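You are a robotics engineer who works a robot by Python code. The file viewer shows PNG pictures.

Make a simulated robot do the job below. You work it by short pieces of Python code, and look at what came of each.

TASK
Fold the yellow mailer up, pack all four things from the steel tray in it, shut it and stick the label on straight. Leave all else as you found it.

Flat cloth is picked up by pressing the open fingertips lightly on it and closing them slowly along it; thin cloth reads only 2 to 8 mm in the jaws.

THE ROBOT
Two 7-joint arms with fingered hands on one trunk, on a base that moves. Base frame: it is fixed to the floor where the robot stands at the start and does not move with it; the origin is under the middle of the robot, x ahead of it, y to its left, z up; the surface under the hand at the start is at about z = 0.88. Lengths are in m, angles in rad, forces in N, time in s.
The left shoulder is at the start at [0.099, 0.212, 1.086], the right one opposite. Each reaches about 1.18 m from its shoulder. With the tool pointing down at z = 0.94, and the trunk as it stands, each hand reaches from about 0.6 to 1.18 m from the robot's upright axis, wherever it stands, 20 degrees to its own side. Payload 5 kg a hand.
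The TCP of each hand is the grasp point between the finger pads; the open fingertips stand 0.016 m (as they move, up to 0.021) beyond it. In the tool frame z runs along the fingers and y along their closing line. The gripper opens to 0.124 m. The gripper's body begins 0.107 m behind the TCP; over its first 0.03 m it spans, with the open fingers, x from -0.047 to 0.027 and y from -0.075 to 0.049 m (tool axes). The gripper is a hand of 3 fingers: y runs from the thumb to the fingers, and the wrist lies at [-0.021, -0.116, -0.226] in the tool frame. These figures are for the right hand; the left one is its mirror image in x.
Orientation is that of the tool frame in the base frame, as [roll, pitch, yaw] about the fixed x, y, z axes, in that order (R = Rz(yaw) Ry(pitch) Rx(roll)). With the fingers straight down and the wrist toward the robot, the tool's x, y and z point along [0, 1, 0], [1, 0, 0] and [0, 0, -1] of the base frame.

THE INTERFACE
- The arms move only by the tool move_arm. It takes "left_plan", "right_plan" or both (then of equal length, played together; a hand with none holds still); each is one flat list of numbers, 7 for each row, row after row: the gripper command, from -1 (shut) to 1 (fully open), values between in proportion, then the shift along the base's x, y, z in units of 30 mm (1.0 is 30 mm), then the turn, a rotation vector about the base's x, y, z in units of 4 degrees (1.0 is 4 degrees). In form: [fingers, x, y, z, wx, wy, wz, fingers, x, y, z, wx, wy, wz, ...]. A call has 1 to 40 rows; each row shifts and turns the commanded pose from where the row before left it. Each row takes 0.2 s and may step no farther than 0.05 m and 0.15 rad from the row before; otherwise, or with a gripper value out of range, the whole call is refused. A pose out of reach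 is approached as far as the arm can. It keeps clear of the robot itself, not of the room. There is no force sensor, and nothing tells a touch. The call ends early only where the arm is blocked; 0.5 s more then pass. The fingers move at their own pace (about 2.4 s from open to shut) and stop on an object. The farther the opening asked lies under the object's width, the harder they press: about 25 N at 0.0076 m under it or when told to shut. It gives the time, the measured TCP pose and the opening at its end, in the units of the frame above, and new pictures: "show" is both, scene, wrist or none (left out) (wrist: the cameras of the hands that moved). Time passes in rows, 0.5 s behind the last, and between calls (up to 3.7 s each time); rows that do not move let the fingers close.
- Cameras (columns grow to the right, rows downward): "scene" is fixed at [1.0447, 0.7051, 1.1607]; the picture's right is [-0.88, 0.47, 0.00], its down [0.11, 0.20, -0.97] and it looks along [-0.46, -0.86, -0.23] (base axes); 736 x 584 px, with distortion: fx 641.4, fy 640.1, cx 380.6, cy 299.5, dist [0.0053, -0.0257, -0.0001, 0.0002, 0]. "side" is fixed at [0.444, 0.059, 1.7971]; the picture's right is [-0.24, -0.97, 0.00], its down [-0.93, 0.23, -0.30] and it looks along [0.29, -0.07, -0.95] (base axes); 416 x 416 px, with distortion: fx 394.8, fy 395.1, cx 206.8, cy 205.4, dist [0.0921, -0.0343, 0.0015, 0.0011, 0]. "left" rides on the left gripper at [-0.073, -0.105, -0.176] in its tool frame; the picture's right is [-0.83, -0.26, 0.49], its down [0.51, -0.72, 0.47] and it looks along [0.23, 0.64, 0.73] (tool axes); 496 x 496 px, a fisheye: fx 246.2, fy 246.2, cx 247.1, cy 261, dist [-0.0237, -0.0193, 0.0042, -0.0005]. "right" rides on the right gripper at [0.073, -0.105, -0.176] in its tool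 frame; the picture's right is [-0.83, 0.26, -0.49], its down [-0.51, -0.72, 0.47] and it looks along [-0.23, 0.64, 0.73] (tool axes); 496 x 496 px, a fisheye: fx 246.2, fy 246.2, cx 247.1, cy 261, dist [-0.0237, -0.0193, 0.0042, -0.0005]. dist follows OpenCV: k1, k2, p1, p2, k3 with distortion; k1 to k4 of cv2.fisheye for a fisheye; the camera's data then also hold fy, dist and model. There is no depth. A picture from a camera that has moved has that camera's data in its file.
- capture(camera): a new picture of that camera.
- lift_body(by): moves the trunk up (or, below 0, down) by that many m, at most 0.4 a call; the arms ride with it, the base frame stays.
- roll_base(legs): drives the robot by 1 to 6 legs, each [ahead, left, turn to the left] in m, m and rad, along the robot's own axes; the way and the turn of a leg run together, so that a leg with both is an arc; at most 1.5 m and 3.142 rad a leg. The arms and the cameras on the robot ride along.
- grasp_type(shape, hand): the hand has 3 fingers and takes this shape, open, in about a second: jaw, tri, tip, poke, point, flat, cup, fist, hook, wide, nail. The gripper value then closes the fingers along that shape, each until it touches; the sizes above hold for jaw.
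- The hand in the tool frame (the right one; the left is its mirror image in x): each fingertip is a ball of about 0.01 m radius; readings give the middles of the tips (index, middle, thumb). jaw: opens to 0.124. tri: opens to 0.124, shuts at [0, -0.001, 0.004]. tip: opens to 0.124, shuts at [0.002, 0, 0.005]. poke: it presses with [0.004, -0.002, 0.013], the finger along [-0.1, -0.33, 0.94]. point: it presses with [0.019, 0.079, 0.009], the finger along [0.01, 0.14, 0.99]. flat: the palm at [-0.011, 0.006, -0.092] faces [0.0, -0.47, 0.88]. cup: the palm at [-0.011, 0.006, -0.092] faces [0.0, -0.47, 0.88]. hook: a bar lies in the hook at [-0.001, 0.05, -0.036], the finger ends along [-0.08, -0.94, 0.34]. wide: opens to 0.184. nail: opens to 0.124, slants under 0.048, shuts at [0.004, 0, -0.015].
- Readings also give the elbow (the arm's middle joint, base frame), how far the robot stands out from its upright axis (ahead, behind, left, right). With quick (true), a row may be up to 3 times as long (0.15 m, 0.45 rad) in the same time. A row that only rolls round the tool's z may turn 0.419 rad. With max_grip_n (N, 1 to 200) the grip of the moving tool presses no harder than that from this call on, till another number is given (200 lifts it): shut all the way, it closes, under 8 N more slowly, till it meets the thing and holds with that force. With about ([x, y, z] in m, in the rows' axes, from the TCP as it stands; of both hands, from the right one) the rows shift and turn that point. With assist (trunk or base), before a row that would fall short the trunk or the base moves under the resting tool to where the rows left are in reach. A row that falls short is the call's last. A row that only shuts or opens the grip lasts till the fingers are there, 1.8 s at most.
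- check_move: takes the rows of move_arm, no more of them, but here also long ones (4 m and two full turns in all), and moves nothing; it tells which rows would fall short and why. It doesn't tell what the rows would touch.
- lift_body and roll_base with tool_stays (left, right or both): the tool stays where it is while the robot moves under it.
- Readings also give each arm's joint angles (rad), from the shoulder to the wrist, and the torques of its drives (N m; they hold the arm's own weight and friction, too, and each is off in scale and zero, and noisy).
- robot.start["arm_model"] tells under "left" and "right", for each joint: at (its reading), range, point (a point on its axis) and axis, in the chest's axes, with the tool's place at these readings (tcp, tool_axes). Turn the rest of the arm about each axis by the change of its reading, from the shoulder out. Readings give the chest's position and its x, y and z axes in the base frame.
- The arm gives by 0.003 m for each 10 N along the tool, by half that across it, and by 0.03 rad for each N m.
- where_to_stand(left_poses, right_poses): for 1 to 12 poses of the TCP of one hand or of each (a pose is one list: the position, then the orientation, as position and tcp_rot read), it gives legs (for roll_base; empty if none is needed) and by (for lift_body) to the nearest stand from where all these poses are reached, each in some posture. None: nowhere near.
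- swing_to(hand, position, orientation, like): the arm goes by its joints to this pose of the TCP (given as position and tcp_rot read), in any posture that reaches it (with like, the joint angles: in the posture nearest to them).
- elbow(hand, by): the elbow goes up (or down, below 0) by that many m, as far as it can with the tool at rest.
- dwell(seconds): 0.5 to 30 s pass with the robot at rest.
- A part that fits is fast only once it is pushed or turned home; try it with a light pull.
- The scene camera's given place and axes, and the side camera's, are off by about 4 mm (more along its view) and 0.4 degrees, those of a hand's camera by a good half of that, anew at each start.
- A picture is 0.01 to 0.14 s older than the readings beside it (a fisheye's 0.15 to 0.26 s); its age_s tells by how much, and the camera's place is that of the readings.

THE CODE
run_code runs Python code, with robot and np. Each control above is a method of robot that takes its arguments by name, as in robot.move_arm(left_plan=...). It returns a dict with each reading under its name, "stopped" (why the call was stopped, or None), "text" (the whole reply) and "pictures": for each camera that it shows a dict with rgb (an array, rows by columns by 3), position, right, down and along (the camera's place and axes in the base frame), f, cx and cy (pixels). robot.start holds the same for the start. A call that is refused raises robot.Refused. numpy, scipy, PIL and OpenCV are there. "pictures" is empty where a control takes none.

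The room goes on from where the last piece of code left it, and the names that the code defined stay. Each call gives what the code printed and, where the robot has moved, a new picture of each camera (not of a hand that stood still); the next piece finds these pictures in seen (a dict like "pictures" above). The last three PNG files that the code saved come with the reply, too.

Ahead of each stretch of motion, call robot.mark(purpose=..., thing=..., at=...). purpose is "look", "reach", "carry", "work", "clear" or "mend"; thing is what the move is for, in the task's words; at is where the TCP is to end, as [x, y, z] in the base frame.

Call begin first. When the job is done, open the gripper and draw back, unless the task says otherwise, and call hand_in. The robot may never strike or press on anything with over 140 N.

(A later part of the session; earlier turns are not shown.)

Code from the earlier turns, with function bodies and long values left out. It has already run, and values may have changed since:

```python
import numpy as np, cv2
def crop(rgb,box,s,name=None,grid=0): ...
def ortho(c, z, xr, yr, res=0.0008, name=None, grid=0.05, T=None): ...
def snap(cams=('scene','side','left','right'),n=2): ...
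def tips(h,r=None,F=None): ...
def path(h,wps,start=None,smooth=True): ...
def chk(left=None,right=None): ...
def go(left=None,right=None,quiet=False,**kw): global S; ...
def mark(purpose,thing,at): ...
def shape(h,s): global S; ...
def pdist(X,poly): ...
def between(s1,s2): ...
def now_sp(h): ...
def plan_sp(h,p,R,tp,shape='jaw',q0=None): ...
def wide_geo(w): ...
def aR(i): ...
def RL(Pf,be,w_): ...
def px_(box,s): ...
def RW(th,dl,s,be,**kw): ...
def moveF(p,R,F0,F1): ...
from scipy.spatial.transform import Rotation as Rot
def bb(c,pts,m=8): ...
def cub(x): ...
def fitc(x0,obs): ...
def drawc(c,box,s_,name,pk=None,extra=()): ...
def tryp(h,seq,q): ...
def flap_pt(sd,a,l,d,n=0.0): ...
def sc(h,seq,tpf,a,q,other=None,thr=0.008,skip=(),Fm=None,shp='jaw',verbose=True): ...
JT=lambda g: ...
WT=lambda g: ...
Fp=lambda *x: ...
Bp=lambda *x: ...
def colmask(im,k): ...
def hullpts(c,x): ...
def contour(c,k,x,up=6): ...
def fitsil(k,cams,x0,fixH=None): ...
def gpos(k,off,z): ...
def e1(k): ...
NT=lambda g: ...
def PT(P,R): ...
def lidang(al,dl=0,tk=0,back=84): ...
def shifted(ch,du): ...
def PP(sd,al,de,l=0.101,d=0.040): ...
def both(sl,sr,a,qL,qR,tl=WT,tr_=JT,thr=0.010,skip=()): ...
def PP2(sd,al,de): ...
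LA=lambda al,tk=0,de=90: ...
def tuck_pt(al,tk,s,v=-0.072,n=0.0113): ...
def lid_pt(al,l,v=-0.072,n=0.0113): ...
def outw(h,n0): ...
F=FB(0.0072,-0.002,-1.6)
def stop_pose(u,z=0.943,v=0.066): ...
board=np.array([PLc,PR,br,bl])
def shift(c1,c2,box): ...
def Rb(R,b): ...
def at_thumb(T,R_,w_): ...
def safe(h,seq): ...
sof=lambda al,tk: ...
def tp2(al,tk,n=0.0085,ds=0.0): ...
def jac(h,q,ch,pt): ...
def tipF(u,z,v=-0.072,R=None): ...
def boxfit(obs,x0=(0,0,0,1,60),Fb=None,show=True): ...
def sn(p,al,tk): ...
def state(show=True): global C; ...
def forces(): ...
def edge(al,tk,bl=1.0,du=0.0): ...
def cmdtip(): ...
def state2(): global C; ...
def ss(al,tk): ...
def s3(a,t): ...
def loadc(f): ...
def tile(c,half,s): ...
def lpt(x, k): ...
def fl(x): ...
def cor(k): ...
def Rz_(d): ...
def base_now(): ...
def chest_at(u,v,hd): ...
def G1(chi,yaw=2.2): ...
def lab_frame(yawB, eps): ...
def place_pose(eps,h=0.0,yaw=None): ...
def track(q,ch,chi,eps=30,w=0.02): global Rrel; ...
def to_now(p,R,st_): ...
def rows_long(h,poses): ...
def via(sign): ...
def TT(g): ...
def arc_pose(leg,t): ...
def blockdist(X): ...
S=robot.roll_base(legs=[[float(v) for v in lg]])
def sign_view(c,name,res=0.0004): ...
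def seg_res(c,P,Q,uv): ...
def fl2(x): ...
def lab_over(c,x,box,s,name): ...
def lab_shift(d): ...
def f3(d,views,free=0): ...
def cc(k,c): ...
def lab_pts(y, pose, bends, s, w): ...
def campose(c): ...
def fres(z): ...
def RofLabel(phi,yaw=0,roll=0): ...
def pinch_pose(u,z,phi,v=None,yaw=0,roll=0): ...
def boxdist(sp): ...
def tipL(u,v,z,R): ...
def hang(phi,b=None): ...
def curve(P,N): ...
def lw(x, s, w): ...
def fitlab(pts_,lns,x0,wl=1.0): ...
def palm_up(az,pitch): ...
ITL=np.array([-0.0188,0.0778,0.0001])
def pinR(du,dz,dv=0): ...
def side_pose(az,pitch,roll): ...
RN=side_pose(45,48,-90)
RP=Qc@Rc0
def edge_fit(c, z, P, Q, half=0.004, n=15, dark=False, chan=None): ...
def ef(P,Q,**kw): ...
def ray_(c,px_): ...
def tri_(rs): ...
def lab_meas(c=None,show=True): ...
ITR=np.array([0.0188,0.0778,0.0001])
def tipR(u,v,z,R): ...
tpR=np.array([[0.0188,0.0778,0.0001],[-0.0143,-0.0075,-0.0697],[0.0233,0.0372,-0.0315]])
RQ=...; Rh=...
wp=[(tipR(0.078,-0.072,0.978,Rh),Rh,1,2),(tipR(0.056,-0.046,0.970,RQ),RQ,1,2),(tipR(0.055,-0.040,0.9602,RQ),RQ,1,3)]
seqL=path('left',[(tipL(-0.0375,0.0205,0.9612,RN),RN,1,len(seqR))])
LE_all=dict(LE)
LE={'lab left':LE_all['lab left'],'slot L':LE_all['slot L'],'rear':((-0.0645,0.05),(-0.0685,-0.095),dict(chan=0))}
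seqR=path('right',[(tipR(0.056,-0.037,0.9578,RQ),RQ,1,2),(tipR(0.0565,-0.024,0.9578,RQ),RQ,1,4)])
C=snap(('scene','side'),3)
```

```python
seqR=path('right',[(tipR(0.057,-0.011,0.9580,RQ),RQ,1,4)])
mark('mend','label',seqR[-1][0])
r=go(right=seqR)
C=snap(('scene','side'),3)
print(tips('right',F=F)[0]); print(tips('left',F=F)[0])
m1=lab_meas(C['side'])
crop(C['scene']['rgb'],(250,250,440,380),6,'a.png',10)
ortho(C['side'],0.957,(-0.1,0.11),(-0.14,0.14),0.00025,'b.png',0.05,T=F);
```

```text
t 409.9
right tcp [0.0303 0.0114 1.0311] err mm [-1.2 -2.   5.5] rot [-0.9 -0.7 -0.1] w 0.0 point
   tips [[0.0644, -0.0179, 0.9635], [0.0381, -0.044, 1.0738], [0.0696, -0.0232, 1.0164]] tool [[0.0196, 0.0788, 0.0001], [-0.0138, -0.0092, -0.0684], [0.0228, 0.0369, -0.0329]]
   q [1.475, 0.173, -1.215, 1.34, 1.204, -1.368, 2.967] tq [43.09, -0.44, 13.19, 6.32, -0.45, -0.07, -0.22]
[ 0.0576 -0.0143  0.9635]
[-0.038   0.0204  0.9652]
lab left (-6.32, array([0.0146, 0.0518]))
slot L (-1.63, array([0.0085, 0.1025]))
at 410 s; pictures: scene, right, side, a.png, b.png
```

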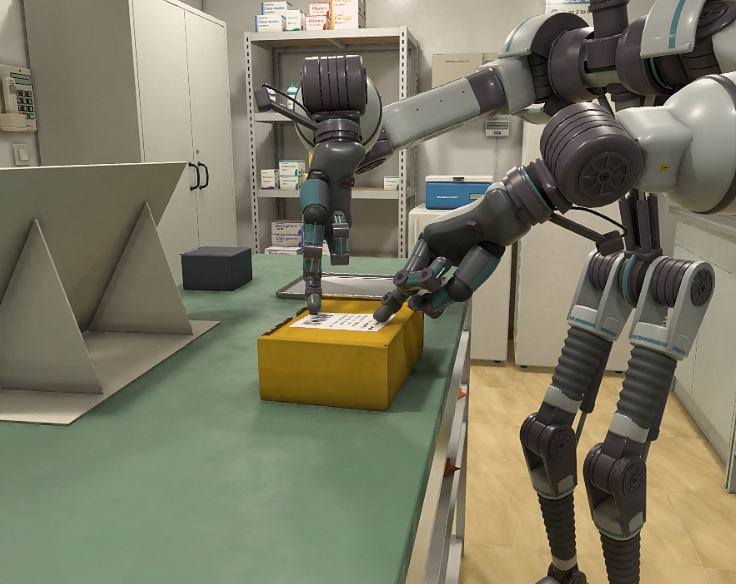

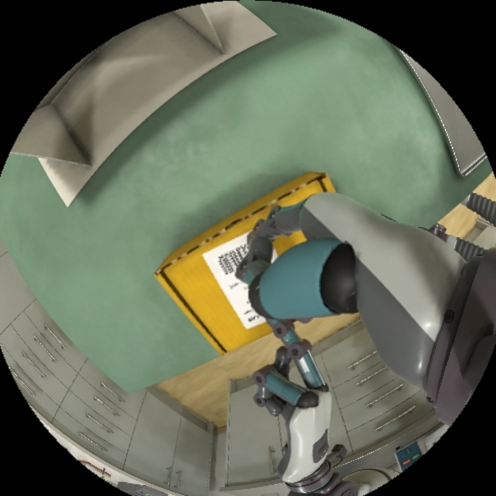

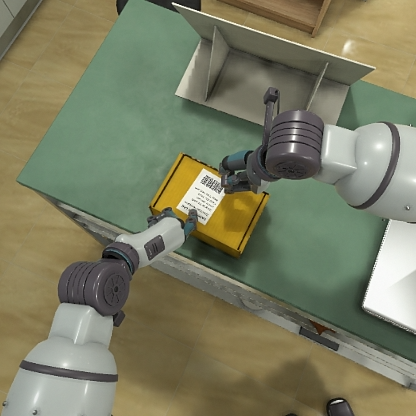

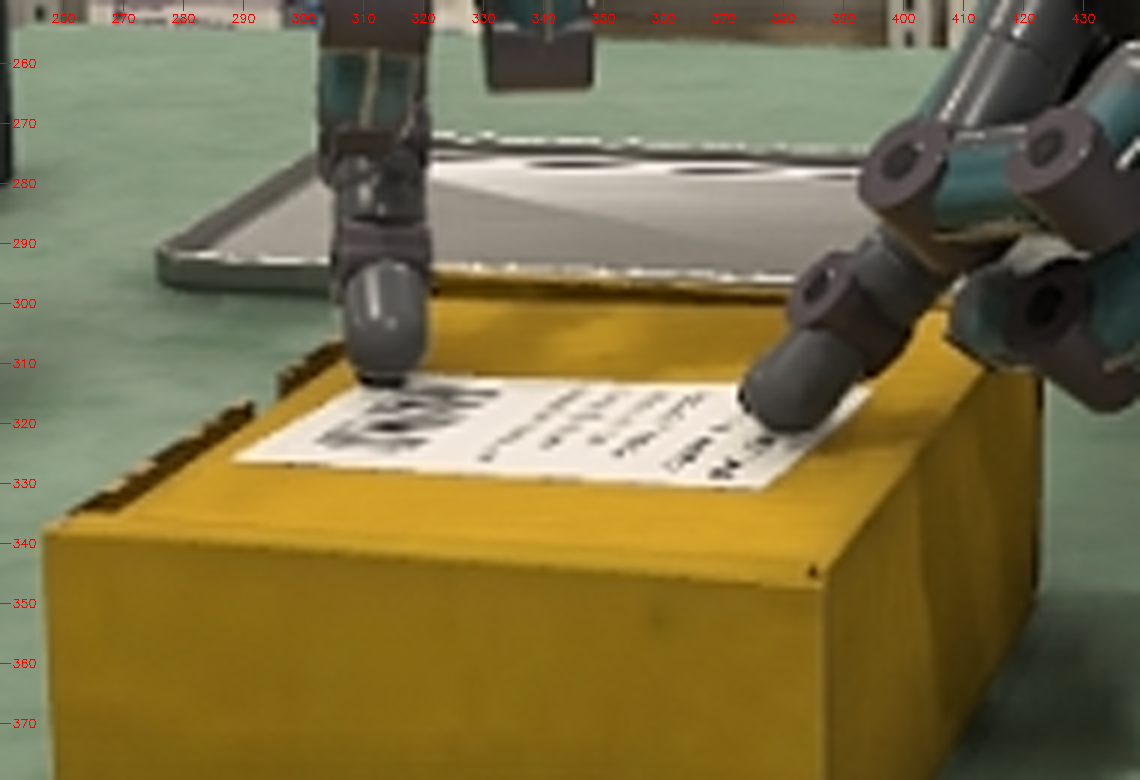

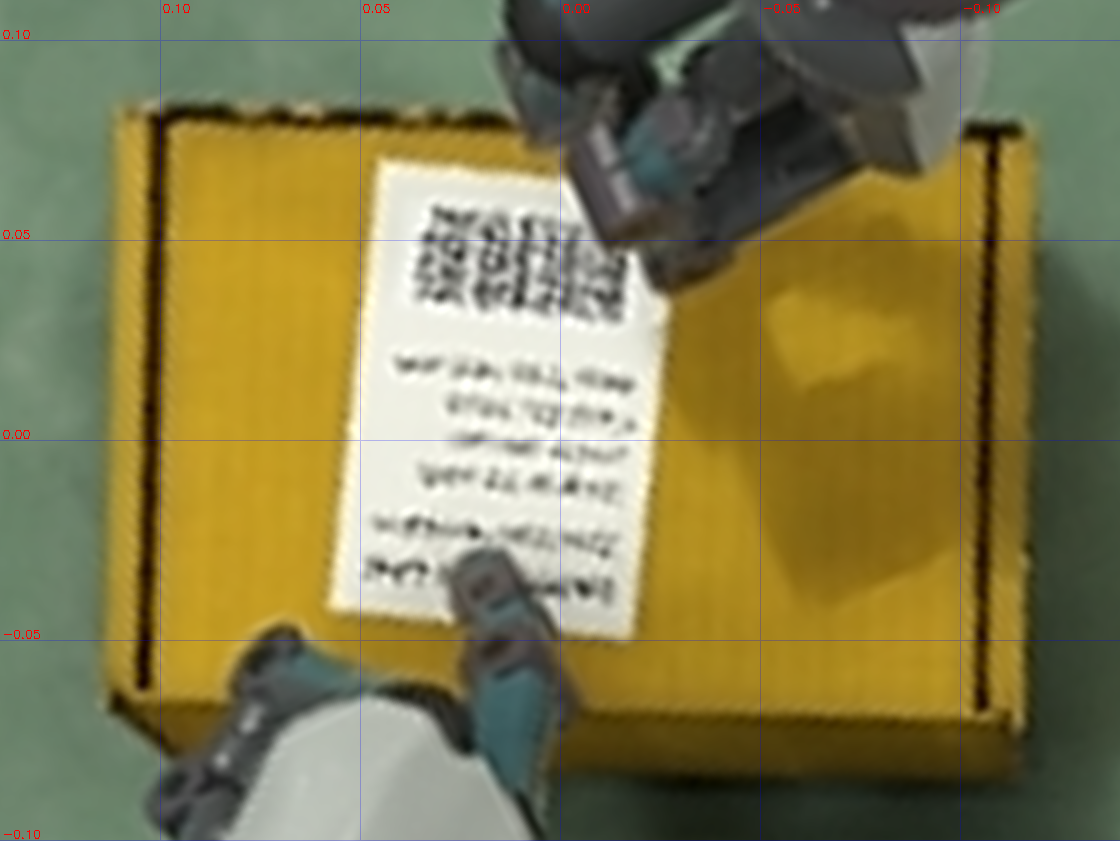

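```python
seqL=path('left',[(tipL(-0.0375,0.0200,0.9565,RN),RN,1,2),(tipL(-0.041,0.0105,0.9565,RN),RN,1,4)])
seqR=path('right',[(tipR(0.057,-0.0125,0.9545,RQ),RQ,1,2),(tipR(0.057,-0.0125,0.9545,RQ),RQ,1,4)])
mark('mend','label',seqL[-1][0])
r=go(left=seqL,right=seqR)
C=snap(('scene','side'),3)
print(tips('right',F=F)[0]); print(tips('left',F=F)[0])
m1=lab_meas(C['side'])
crop(C['scene']['rgb'],(250,250,440,380),6,'a.png',10)
ortho(C['side'],0.957,(-0.1,0.11),(-0.14,0.14),0.00025,'b.png',0.05,T=F);
```

```text
t 411.6
left tcp [-0.0768  0.0769  0.9755] err mm [0.1 1.2 6.3] rot [-0.8 -1.2  0.4] w 0.1189 point
   tips [[-0.0322, 0.0114, 0.9656], [-0.1092, 0.0583, 1.0365], [-0.0789, 0.0236, 0.984]] tool [[-0.0177, 0.0779, -0.0002], [0.0143, -0.0075, -0.0697], [-0.0233, 0.0372, -0.0315]]
   q [1.08, 1.145, -0.981, 1.712, 1.74, -0.614, -1.557] tq [21.18, 20.06, 11.84, 6.53, 0.04, -0.92, 0.07]
right tcp [0.0327 0.0109 1.0288] err mm [ 1.3 -1.   6.7] rot [-0.8 -1.3 -0.2] w 0.119 point
   tips [[0.0662, -0.0167, 0.9635], [0.04, -0.0445, 1.0716], [0.0721, -0.0238, 1.0144]] tool [[0.0191, 0.076, 0.0008], [-0.0138, -0.0092, -0.0684], [0.0228, 0.0369, -0.0329]]
   q [1.473, 0.178, -1.216, 1.346, 1.196, -1.367, 2.965] tq [38.57, -1.64, 11.99, 5.72, 0.26, -0.59, -0.24]
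[ 0.0593 -0.013   0.9635]
[-0.0398  0.0123  0.9656]
lab left (-6.31, array([0.0146, 0.0518]))
slot L (-1.59, array([0.0085, 0.1025]))
at 412 s; pictures: scene, right, left, side, a.png, b.png
```

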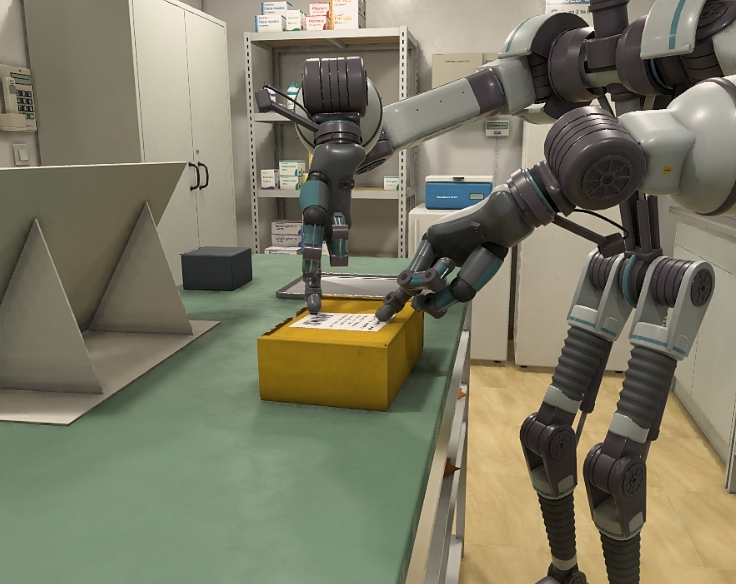

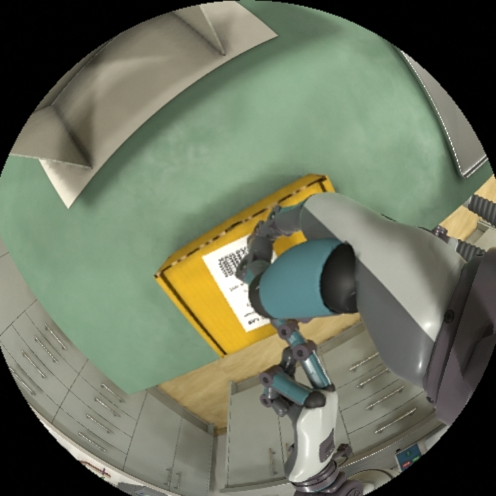

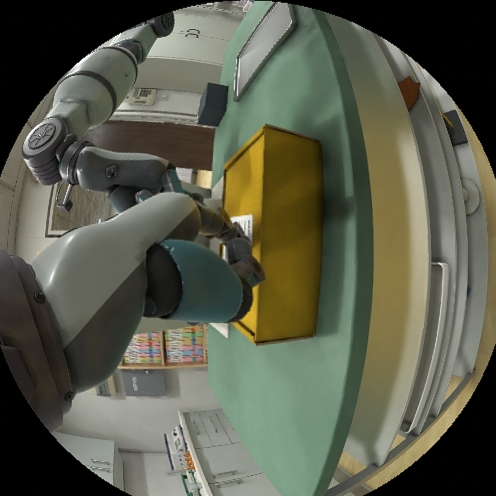

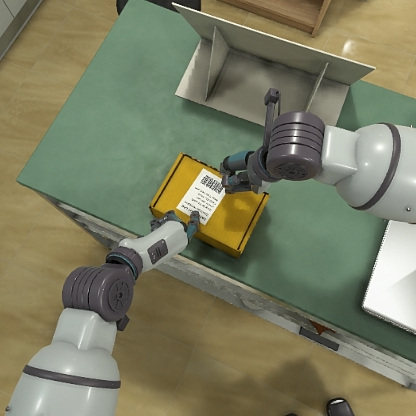

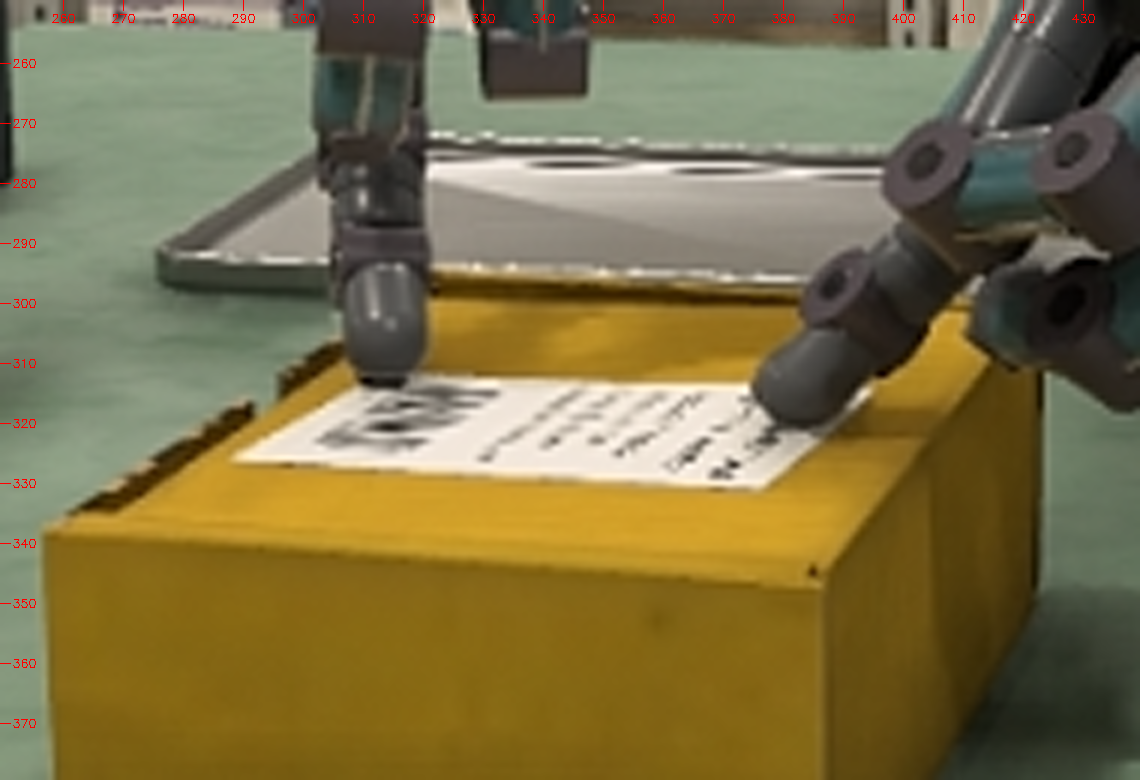

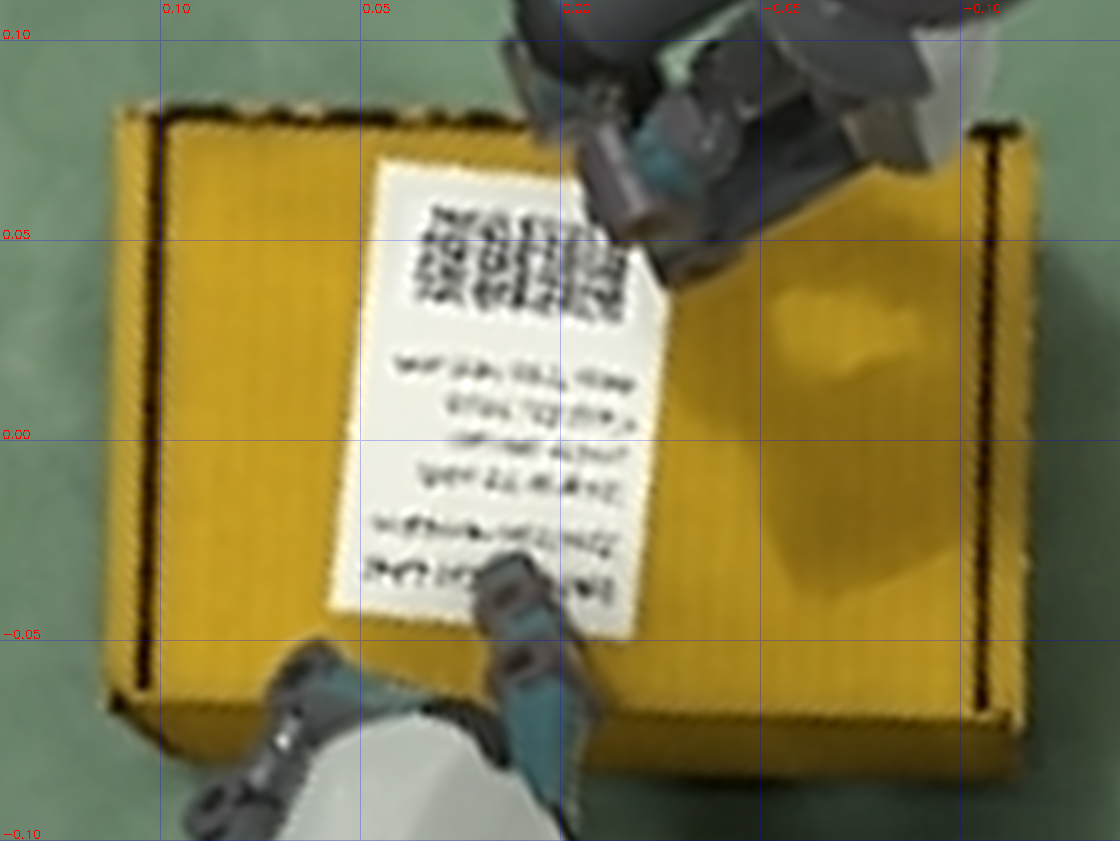

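```python
RN2=RN@Rot.from_rotvec([0,0,-np.radians(27)]).as_matrix()
print(RN2[:,1].round(2))
seqL=path('left',[(tipL(-0.039,0.013,0.9635,RN2),RN2,1,4),(tipL(-0.039,0.013,0.9555,RN2),RN2,1,2),(tipL(-0.043,0.001,0.9555,RN2),RN2,1,4)])
chk(left=seqL)
tpL=np.array([[-0.0188,0.0778,0.0001],[0.0143,-0.0075,-0.0697],[-0.0233,0.0372,-0.0315]])
for s in seqL[3::3]:
    out=plan_sp('left',s[0],s[1],tpL,'point',np.array(S['left_joint angles'])); X,nm=out[0]
    k=[i for i,n_ in enumerate(nm) if not str(n_).startswith('idx')]
    print(boxdist((X[k],np.array(nm)[k])),np.round(out[1],2),(X[:,2]-X[:,3]).min().round(3))
```

```text
[ 0.41 -0.86  0.3 ]
check: every row is in reach
left fingertips at the last pose, as now bent (base frame): [[0.672, 0.023, 0.955], [0.61, 0.108, 1.001], [0.631, 0.053, 0.964]]
('mid1', np.float64(32.3)) [ 0.83  1.19 -0.86  1.83  1.39 -0.27 -0.93] 0.972
('th3', np.float64(25.8)) [ 0.81  1.18 -0.85  1.83  1.38 -0.26 -0.93] 0.964
('th3', np.float64(26.9)) [ 0.75  1.18 -0.78  1.85  1.32 -0.28 -0.89] 0.964
at 412 s; pictures: scene, side
```

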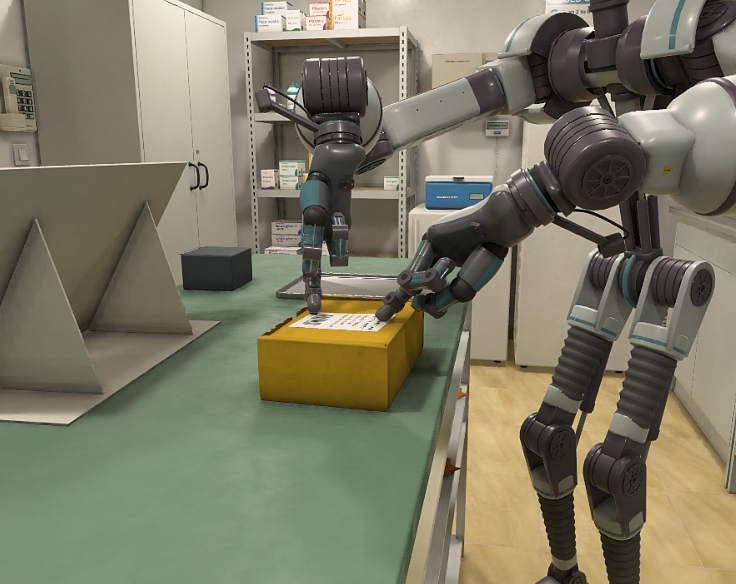

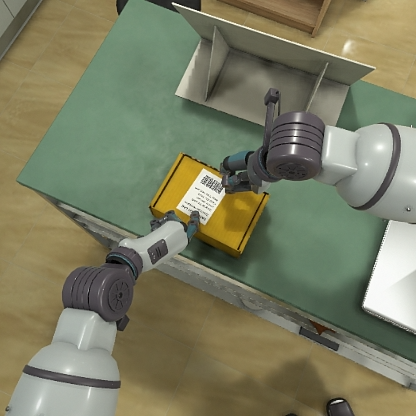

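```python
seqL=[]
for f_,z_ in zip((0.2,0.5,0.8,1.0),(0.9625,0.9645,0.9645,0.962)):
    R_=RN@Rot.from_rotvec([0,0,-np.radians(27*f_)]).as_matrix()
    seqL.append((tipL(-0.039,0.012+0.002*f_,z_,R_),R_,1))
seqL+=path('left',[(tipL(-0.039,0.014,0.9555,RN2),RN2,1,2),(tipL(-0.0435,0.001,0.9555,RN2),RN2,1,4)],start=seqL[-1])
print([F.inv(s[0]+s[1]@ITL).round(4) for s in seqL])
mark('mend','label',seqL[-1][0])
r=go(left=seqL)
C=snap(('scene','side'),3)
print(tips('right',F=F)[0]); print(tips('left',F=F)[0])
m1=lab_meas(C['side'])
crop(C['scene']['rgb'],(250,250,440,380),6,'a.png',10)
ortho(C['side'],0.957,(-0.1,0.11),(-0.14,0.14),0.00025,'b.png',0.05,T=F);
```

```text
[array([-0.039 ,  0.0124,  0.9625]), array([-0.039 ,  0.013 ,  0.9645]), array([-0.039 ,  0.0136,  0.9645]), array([-0.039,  0.014,  0.962]), array([-0.039 ,  0.014 ,  0.9588]), array([-0.039 ,  0.014 ,  0.9555]), array([-0.0397,  0.012 ,  0.9555]), array([-0.0412,  0.0075,  0.9555]), array([-0.0428,  0.003 ,  0.9555]), array([-0.0435,  0.001 ,  0.9555])]
t 414.2
left tcp [-0.1002  0.0486  0.9472] err mm [-0.4  1.4  4.1] rot [-0.4 -1.   0.4] w 0.0 point
   tips [[-0.0353, 0.004, 0.9622], [-0.139, 0.031, 1.0047], [-0.0876, 0.0006, 0.9686]] tool [[-0.0164, 0.0785, 0.0007], [0.0143, -0.0075, -0.0697], [-0.0233, 0.0372, -0.0315]]
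   q [0.913, 1.232, -1.009, 1.852, 1.311, -0.175, -0.808] tq [18.46, 24.56, 12.76, 6.81, -0.16, -0.35, 0.15]
[ 0.0576 -0.0143  0.9631]
[-0.0427  0.0048  0.9622]
lab left (-6.31, array([0.0146, 0.0518]))
slot L (-1.59, array([0.0085, 0.1025]))
at 414 s; pictures: scene, left, side, a.png, b.png
```

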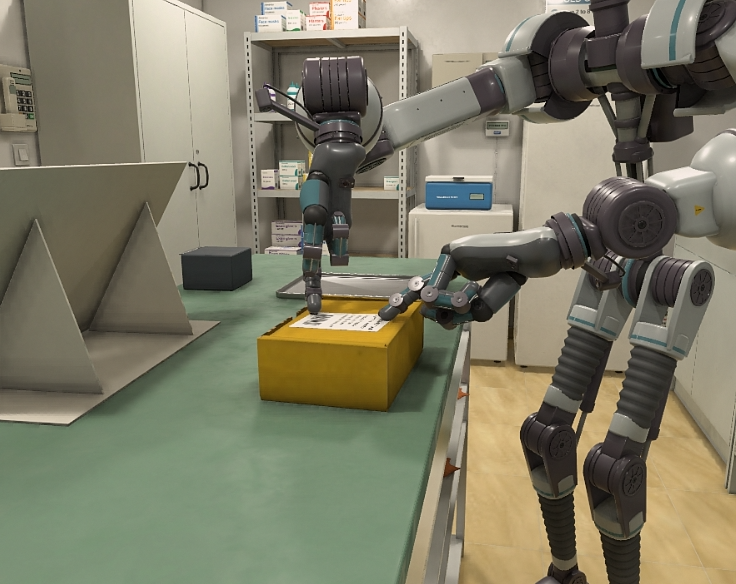

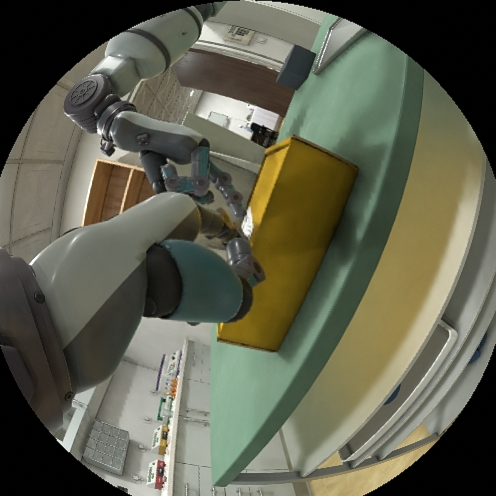

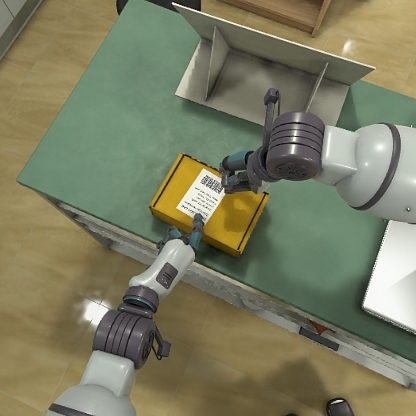

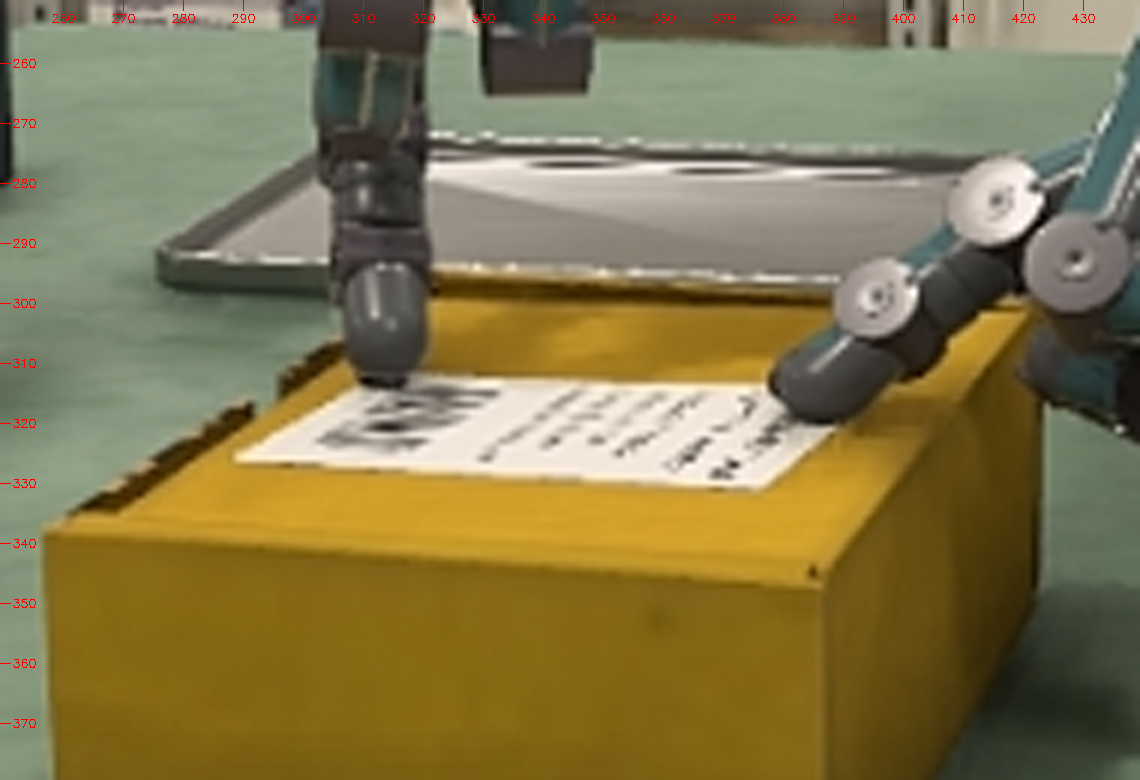

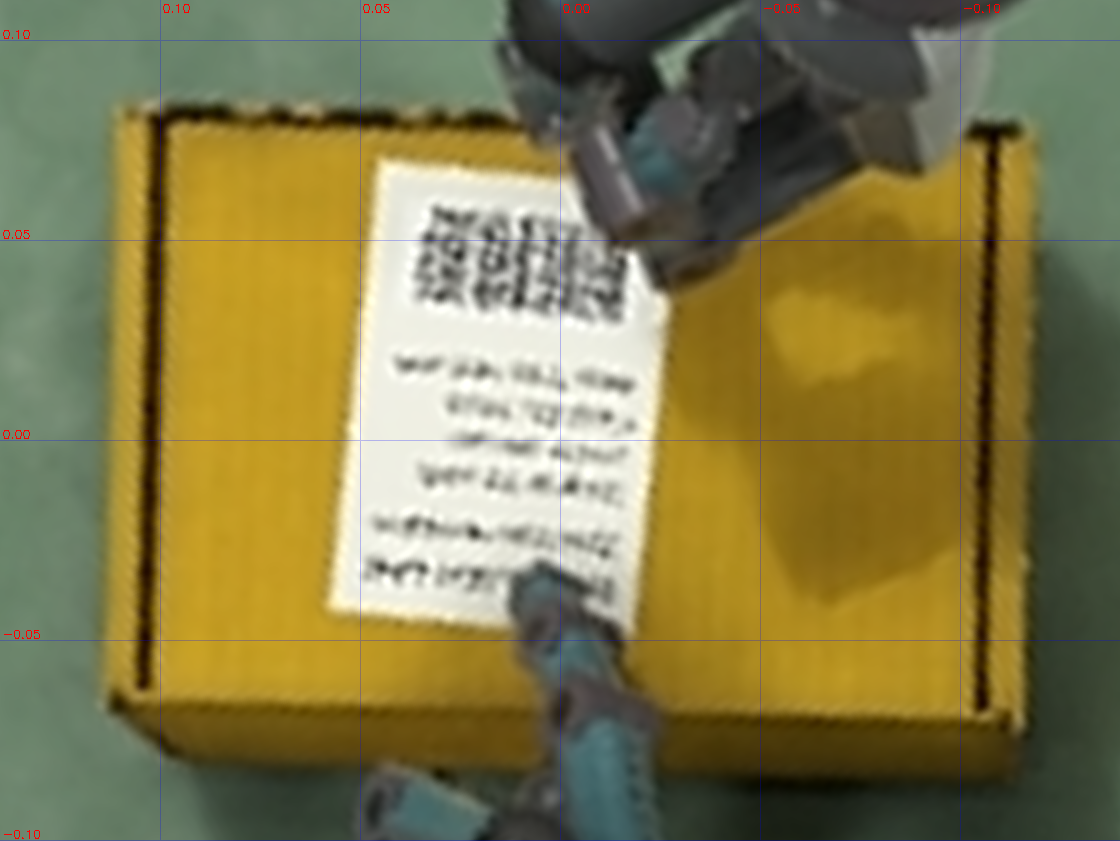

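```python
def zc(u): return 0.9545+(0.057-u)*0.04
pts=[(0.053,0.008),(0.050,0.026),(0.040,0.033),(0.022,0.035),(0.013,0.028),(0.010,0.012),(0.008,-0.006)]
seqW=[]
for (u_,v_) in pts: seqW.append((tipR(u_,v_,zc(u_),RQ),RQ,1))
seqW=[]
prev=np.array([0.057,-0.0125])
for p_ in pts:
    p_=np.array(p_); n_=int(np.ceil(np.linalg.norm(p_-prev)/0.0105))
    for i in range(1,n_+1):
        x=prev+(p_-prev)*i/n_; seqW.append((tipR(x[0],x[1],zc(x[0]),RQ),RQ,1))
    prev=p_
print(len(seqW))
chk(right=seqW)
nl=now_sp('left')
for s in seqW[::2]:
    out=plan_sp('right',s[0],s[1],tpR,'point',np.array(S['right_joint angles'])); sp=out[0]
    print(F.inv(s[0]+s[1]@ITR).round(3),between(sp,nl),round((pdist(sp[0][:,:3],board)-sp[0][:,3]).min(),3),np.round(out[1],2))
```

```text
14
check: every row is in reach
right fingertips at the last pose, as now bent (base frame): [[0.707, -0.016, 0.957], [0.67, -0.023, 1.066], [0.708, -0.025, 1.008]]
[ 0.055 -0.002  0.955] ('mid1', 'idx2', 65) 0.173 [ 1.2  -0.02 -0.75  1.3   0.79 -1.63  2.75]
[0.051 0.017 0.955] ('mid1', 'idx2', 60) 0.175 [ 1.23 -0.04 -0.78  1.23  0.81 -1.59  2.75]
[0.045 0.03  0.955] ('mid1', 'idx2', 55) 0.18 [ 1.26 -0.06 -0.8   1.19  0.82 -1.56  2.76]
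[0.031 0.034 0.956] ('mid1', 'idx2', 44) 0.194 [ 1.25 -0.08 -0.8   1.2   0.81 -1.57  2.77]
[0.018 0.032 0.956] ('mid1', 'idx2', 34) 0.207 [ 1.23 -0.09 -0.79  1.23  0.78 -1.59  2.79]
[0.011 0.02  0.956] ('mid1', 'idx2', 28) 0.213 [ 1.19 -0.09 -0.76  1.28  0.75 -1.62  2.79]
[0.009 0.003 0.956] ('mid1', 'idx2', 28) 0.217 [ 1.15 -0.08 -0.73  1.35  0.71 -1.66  2.79]
at 414 s; pictures: scene, side
```

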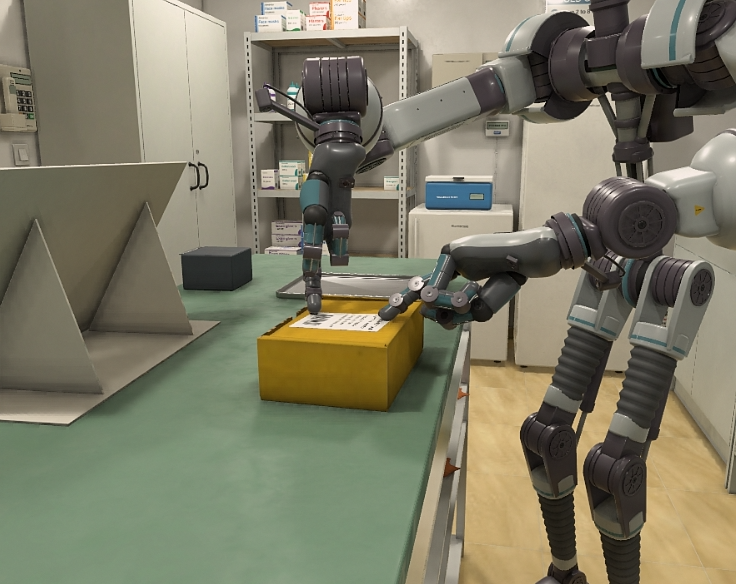

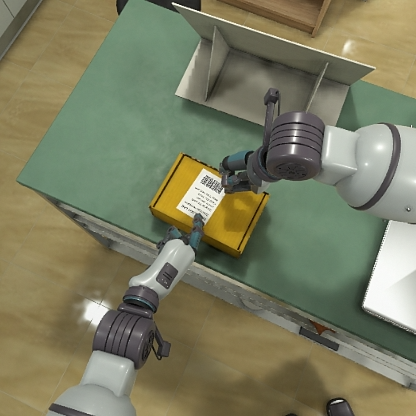

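```python
mark('work','label',seqW[-1][0])
r=go(right=seqW)
C=snap(('scene','side'),3)
print(tips('right',F=F)[0]); print(tips('left',F=F)[0])
try: m1=lab_meas(C['side'])
except Exception as e: print(e)
crop(C['scene']['rgb'],(250,250,440,380),6,'a.png',10)
ortho(C['side'],0.957,(-0.1,0.11),(-0.14,0.14),0.00025,'b.png',0.05,T=F);
```

```text
t 417.5
right tcp [-0.0193  0.0212  1.0312] err mm [-1.9  1.4  7.1] rot [ 0.5 -0.7  0.1] w 0.119 point
   tips [[0.0123, -0.0044, 0.9659], [-0.0113, -0.0351, 1.0726], [0.0202, -0.0129, 1.0157]] tool [[0.018, 0.0748, 0.001], [-0.0138, -0.0092, -0.0684], [0.0228, 0.0369, -0.0329]]
   q [1.401, 0.113, -1.143, 1.393, 1.091, -1.415, 3.012] tq [38.37, -0.88, 11.66, 6.56, 0.34, -2.48, 0.21]
[ 0.0052 -0.0023  0.9659]
[-0.0435 -0.0002  0.9614]
lab left (-6.3, array([0.0146, 0.0518]))
slot L (-1.58, array([0.0085, 0.1025]))
at 418 s; pictures: scene, right, side, a.png, b.png
```

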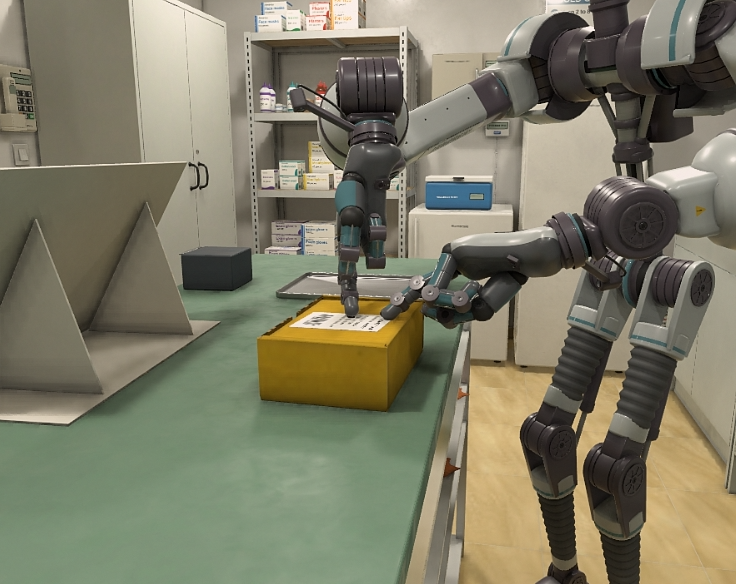

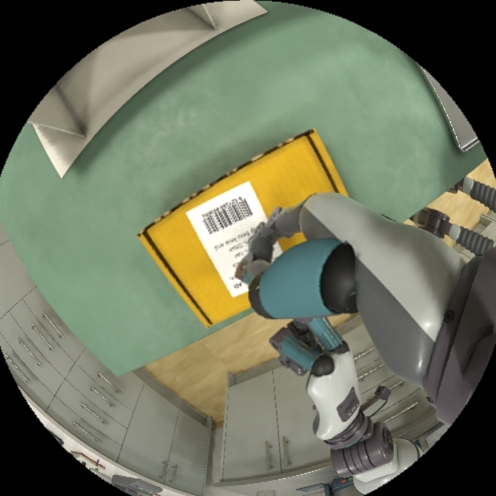

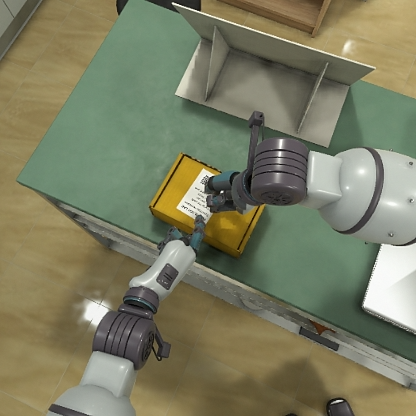

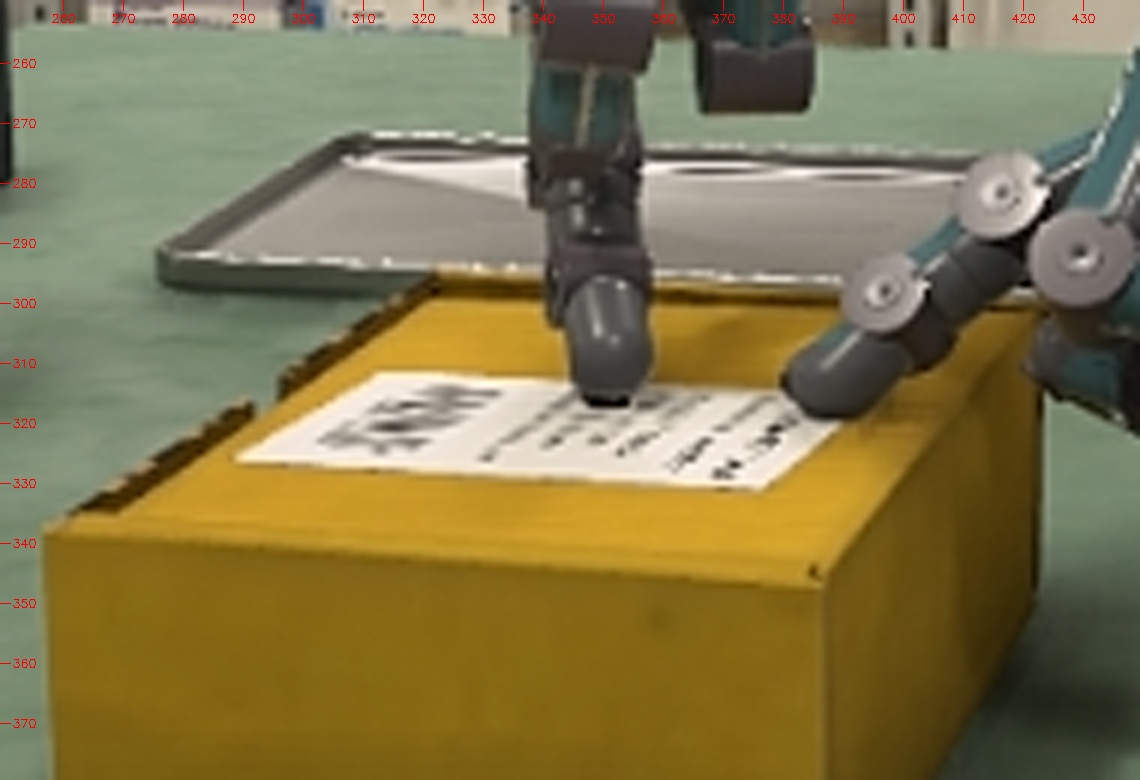

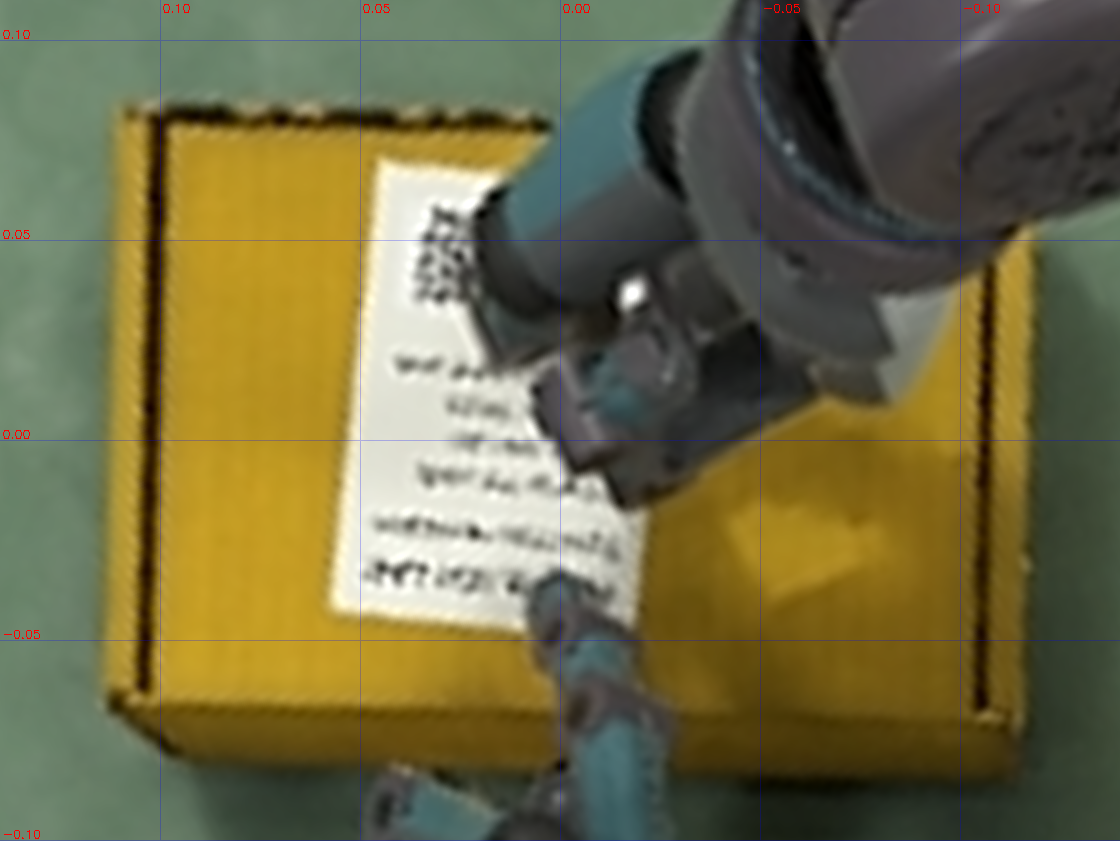

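```python
RE=RQ@Rot.from_rotvec([0,0,-np.radians(15)]).as_matrix()
wR=[(tipR(0.009,-0.010,0.990,RQ),RQ,1,2),(tipR(0.0,-0.19,1.10,RE),RE,1,7)]
wL=[(tipL(-0.046,0.003,0.990,RN2),RN2,1,2),(tipL(-0.14,0.10,1.10,RN2),RN2,1,7)]
seqR=path('right',wR); seqL=path('left',wL)
print(len(seqR),len(seqL),max(np.linalg.norm(a[0]-b[0]) for a,b in zip(seqR,seqR[1:])),max(np.linalg.norm(a[0]-b[0]) for a,b in zip(seqL,seqL[1:])))
chk(left=seqL,right=seqR)
for a,b in list(zip(seqL,seqR))[::2]:
    oR=plan_sp('right',b[0],b[1],tpR,'point',np.array(S['right_joint angles'])); oL=plan_sp('left',a[0],a[1],tpL,'point',np.array(S['left_joint angles']))
    print(between(oR[0],oL[0]),boxdist(oR[0]),boxdist(oL[0]),round((pdist(oR[0][0][:,:3],board)-oR[0][0][:,3]).min(),3),np.round(oR[1],2),np.round(oL[1],2))
```

```text
9 9 0.04419258004027655 0.03413923695863148
check: every row is in reach
left fingertips at the last pose, as now bent (base frame): [[0.661, 0.16, 1.1], [0.6, 0.247, 1.145], [0.621, 0.191, 1.109]]
right fingertips at the last pose, as now bent (base frame): [[0.581, -0.149, 1.101], [0.523, -0.159, 1.199], [0.573, -0.158, 1.151]]
('mid1', 'idx1', 31) ('idx3', np.float64(2.8)) ('idx3', np.float64(24.5)) 0.222 [ 1.15 -0.08 -0.71  1.39  0.71 -1.7   2.8 ] [ 0.93  1.24 -0.99  1.87  1.29 -0.22 -0.78]
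('mid1', 'idx1', 50) ('idx3', np.float64(41.4)) ('idx3', np.float64(64.2)) 0.239 [ 1.18 -0.05 -0.71  1.47  0.74 -1.76  2.83] [ 0.98  1.28 -0.99  1.9   1.38 -0.25 -0.82]
('mid2', 'idx1', 140) ('idx3', np.float64(81.9)) ('idx3', np.float64(105.6)) 0.257 [ 1.17  0.06 -0.75  1.71  0.81 -1.84  2.9 ] [ 0.94  1.35 -0.88  1.88  1.72 -0.31 -1.12]
  IK trouble right 0.0 0.0 0.02 [ 1.19  0.2  -0.79  1.96  0.9  -1.89  2.98]
('idx3', 'idx1', 253) ('idx3', np.float64(124.0)) ('idx3', np.float64(147.1)) 0.29 [ 1.19  0.2  -0.79  1.96  0.9  -1.89  2.98] [ 0.85  1.4  -0.73  1.82  1.98 -0.4  -1.36]
  IK trouble right 0.0 0.0 0.0 [ 1.2   0.26 -0.8   2.07  0.93 -1.9   3.  ]
('idx3', 'idx1', 305) ('idx3', np.float64(151.9)) ('idx3', np.float64(167.6)) 0.304 [ 1.2   0.26 -0.8   2.07  0.93 -1.9   3.  ] [ 0.83  1.42 -0.68  1.78  2.09 -0.44 -1.45]
at 418 s; pictures: scene, side
```

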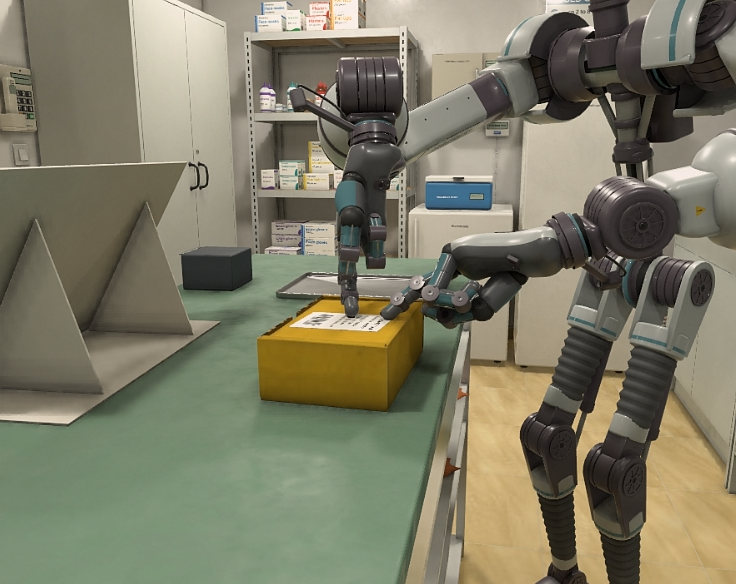

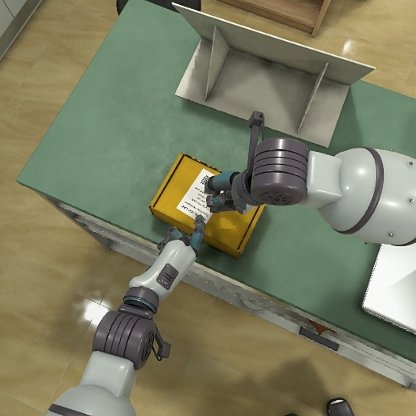

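```python
RE=Rot.from_rotvec([0,0,-np.radians(20)]).as_matrix()@RP@Rot.from_rotvec([0,0,np.radians(15)]).as_matrix()
wR=[(tipR(0.009,-0.010,0.990,RQ),RQ,1,2),(tipR(0.04,-0.18,1.10,RE),RE,1,7)]
seqR=path('right',wR)
print(max(np.linalg.norm(a[0]-b[0]) for a,b in zip(seqR,seqR[1:])),max(np.linalg.norm(Rot.from_matrix(a[1]@b[1].T).as_rotvec()) for a,b in zip(seqR,seqR[1:])))
chk(left=seqL,right=seqR)
for a,b in list(zip(seqL,seqR))[::2]:
    oR=plan_sp('right',b[0],b[1],tpR,'point',np.array(S['right_joint angles'])); oL=plan_sp('left',a[0],a[1],tpL,'point',np.array(S['left_joint angles']))
    print(between(oR[0],oL[0]),boxdist(oR[0]),boxdist(oL[0]),round((pdist(oR[0][0][:,:3],board)-oR[0][0][:,3]).min(),3),np.round(oR[1],2))
```

```text
0.0455233530317082 0.1053376181629734
check: right hand would fall short: row 8 (row 8: joint 6, 7 at its end (1 is at the shoulder); short by 0.02 m and 0.052 rad; another posture of the arm reaches the last pose; with assist the robot looks for a place from which the rows are in reach)
left fingertips at the last pose, as now bent (base frame): [[0.661, 0.16, 1.1], [0.6, 0.247, 1.145], [0.621, 0.191, 1.109]]
right fingertips at the last pose, as now bent (base frame): [[0.619, -0.169, 1.103], [0.582, -0.204, 1.204], [0.616, -0.198, 1.144]]
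('mid1', 'idx1', 31) ('idx3', np.float64(2.5)) ('idx3', np.float64(24.5)) 0.222 [ 1.15 -0.08 -0.71  1.39  0.71 -1.7   2.8 ]
('mid1', 'idx1', 52) ('idx3', np.float64(41.0)) ('idx3', np.float64(64.2)) 0.23 [ 1.14 -0.08 -0.65  1.47  0.71 -1.77  2.85]
('mid1', 'idx1', 152) ('idx3', np.float64(81.6)) ('idx3', np.float64(105.6)) 0.227 [ 1.02 -0.09 -0.46  1.71  0.65 -1.89  2.94]
  IK trouble right 0.0 0.1 0.0 [ 0.91 -0.14 -0.27  1.92  0.6  -2.01  3.  ]
('idx3', 'idx1', 267) ('idx3', np.float64(122.4)) ('idx3', np.float64(147.1)) 0.229 [ 0.91 -0.14 -0.27  1.92  0.6  -2.01  3.  ]
  IK trouble right 0.007 2.0 0.0 [ 0.83 -0.2  -0.16  2.03  0.55 -2.01  3.  ]
('upper', 'upper', 303) ('idx3', np.float64(147.5)) ('idx3', np.float64(167.6)) 0.244 [ 0.83 -0.2  -0.16  2.03  0.55 -2.01  3.  ]
at 418 s; pictures: scene, side
```

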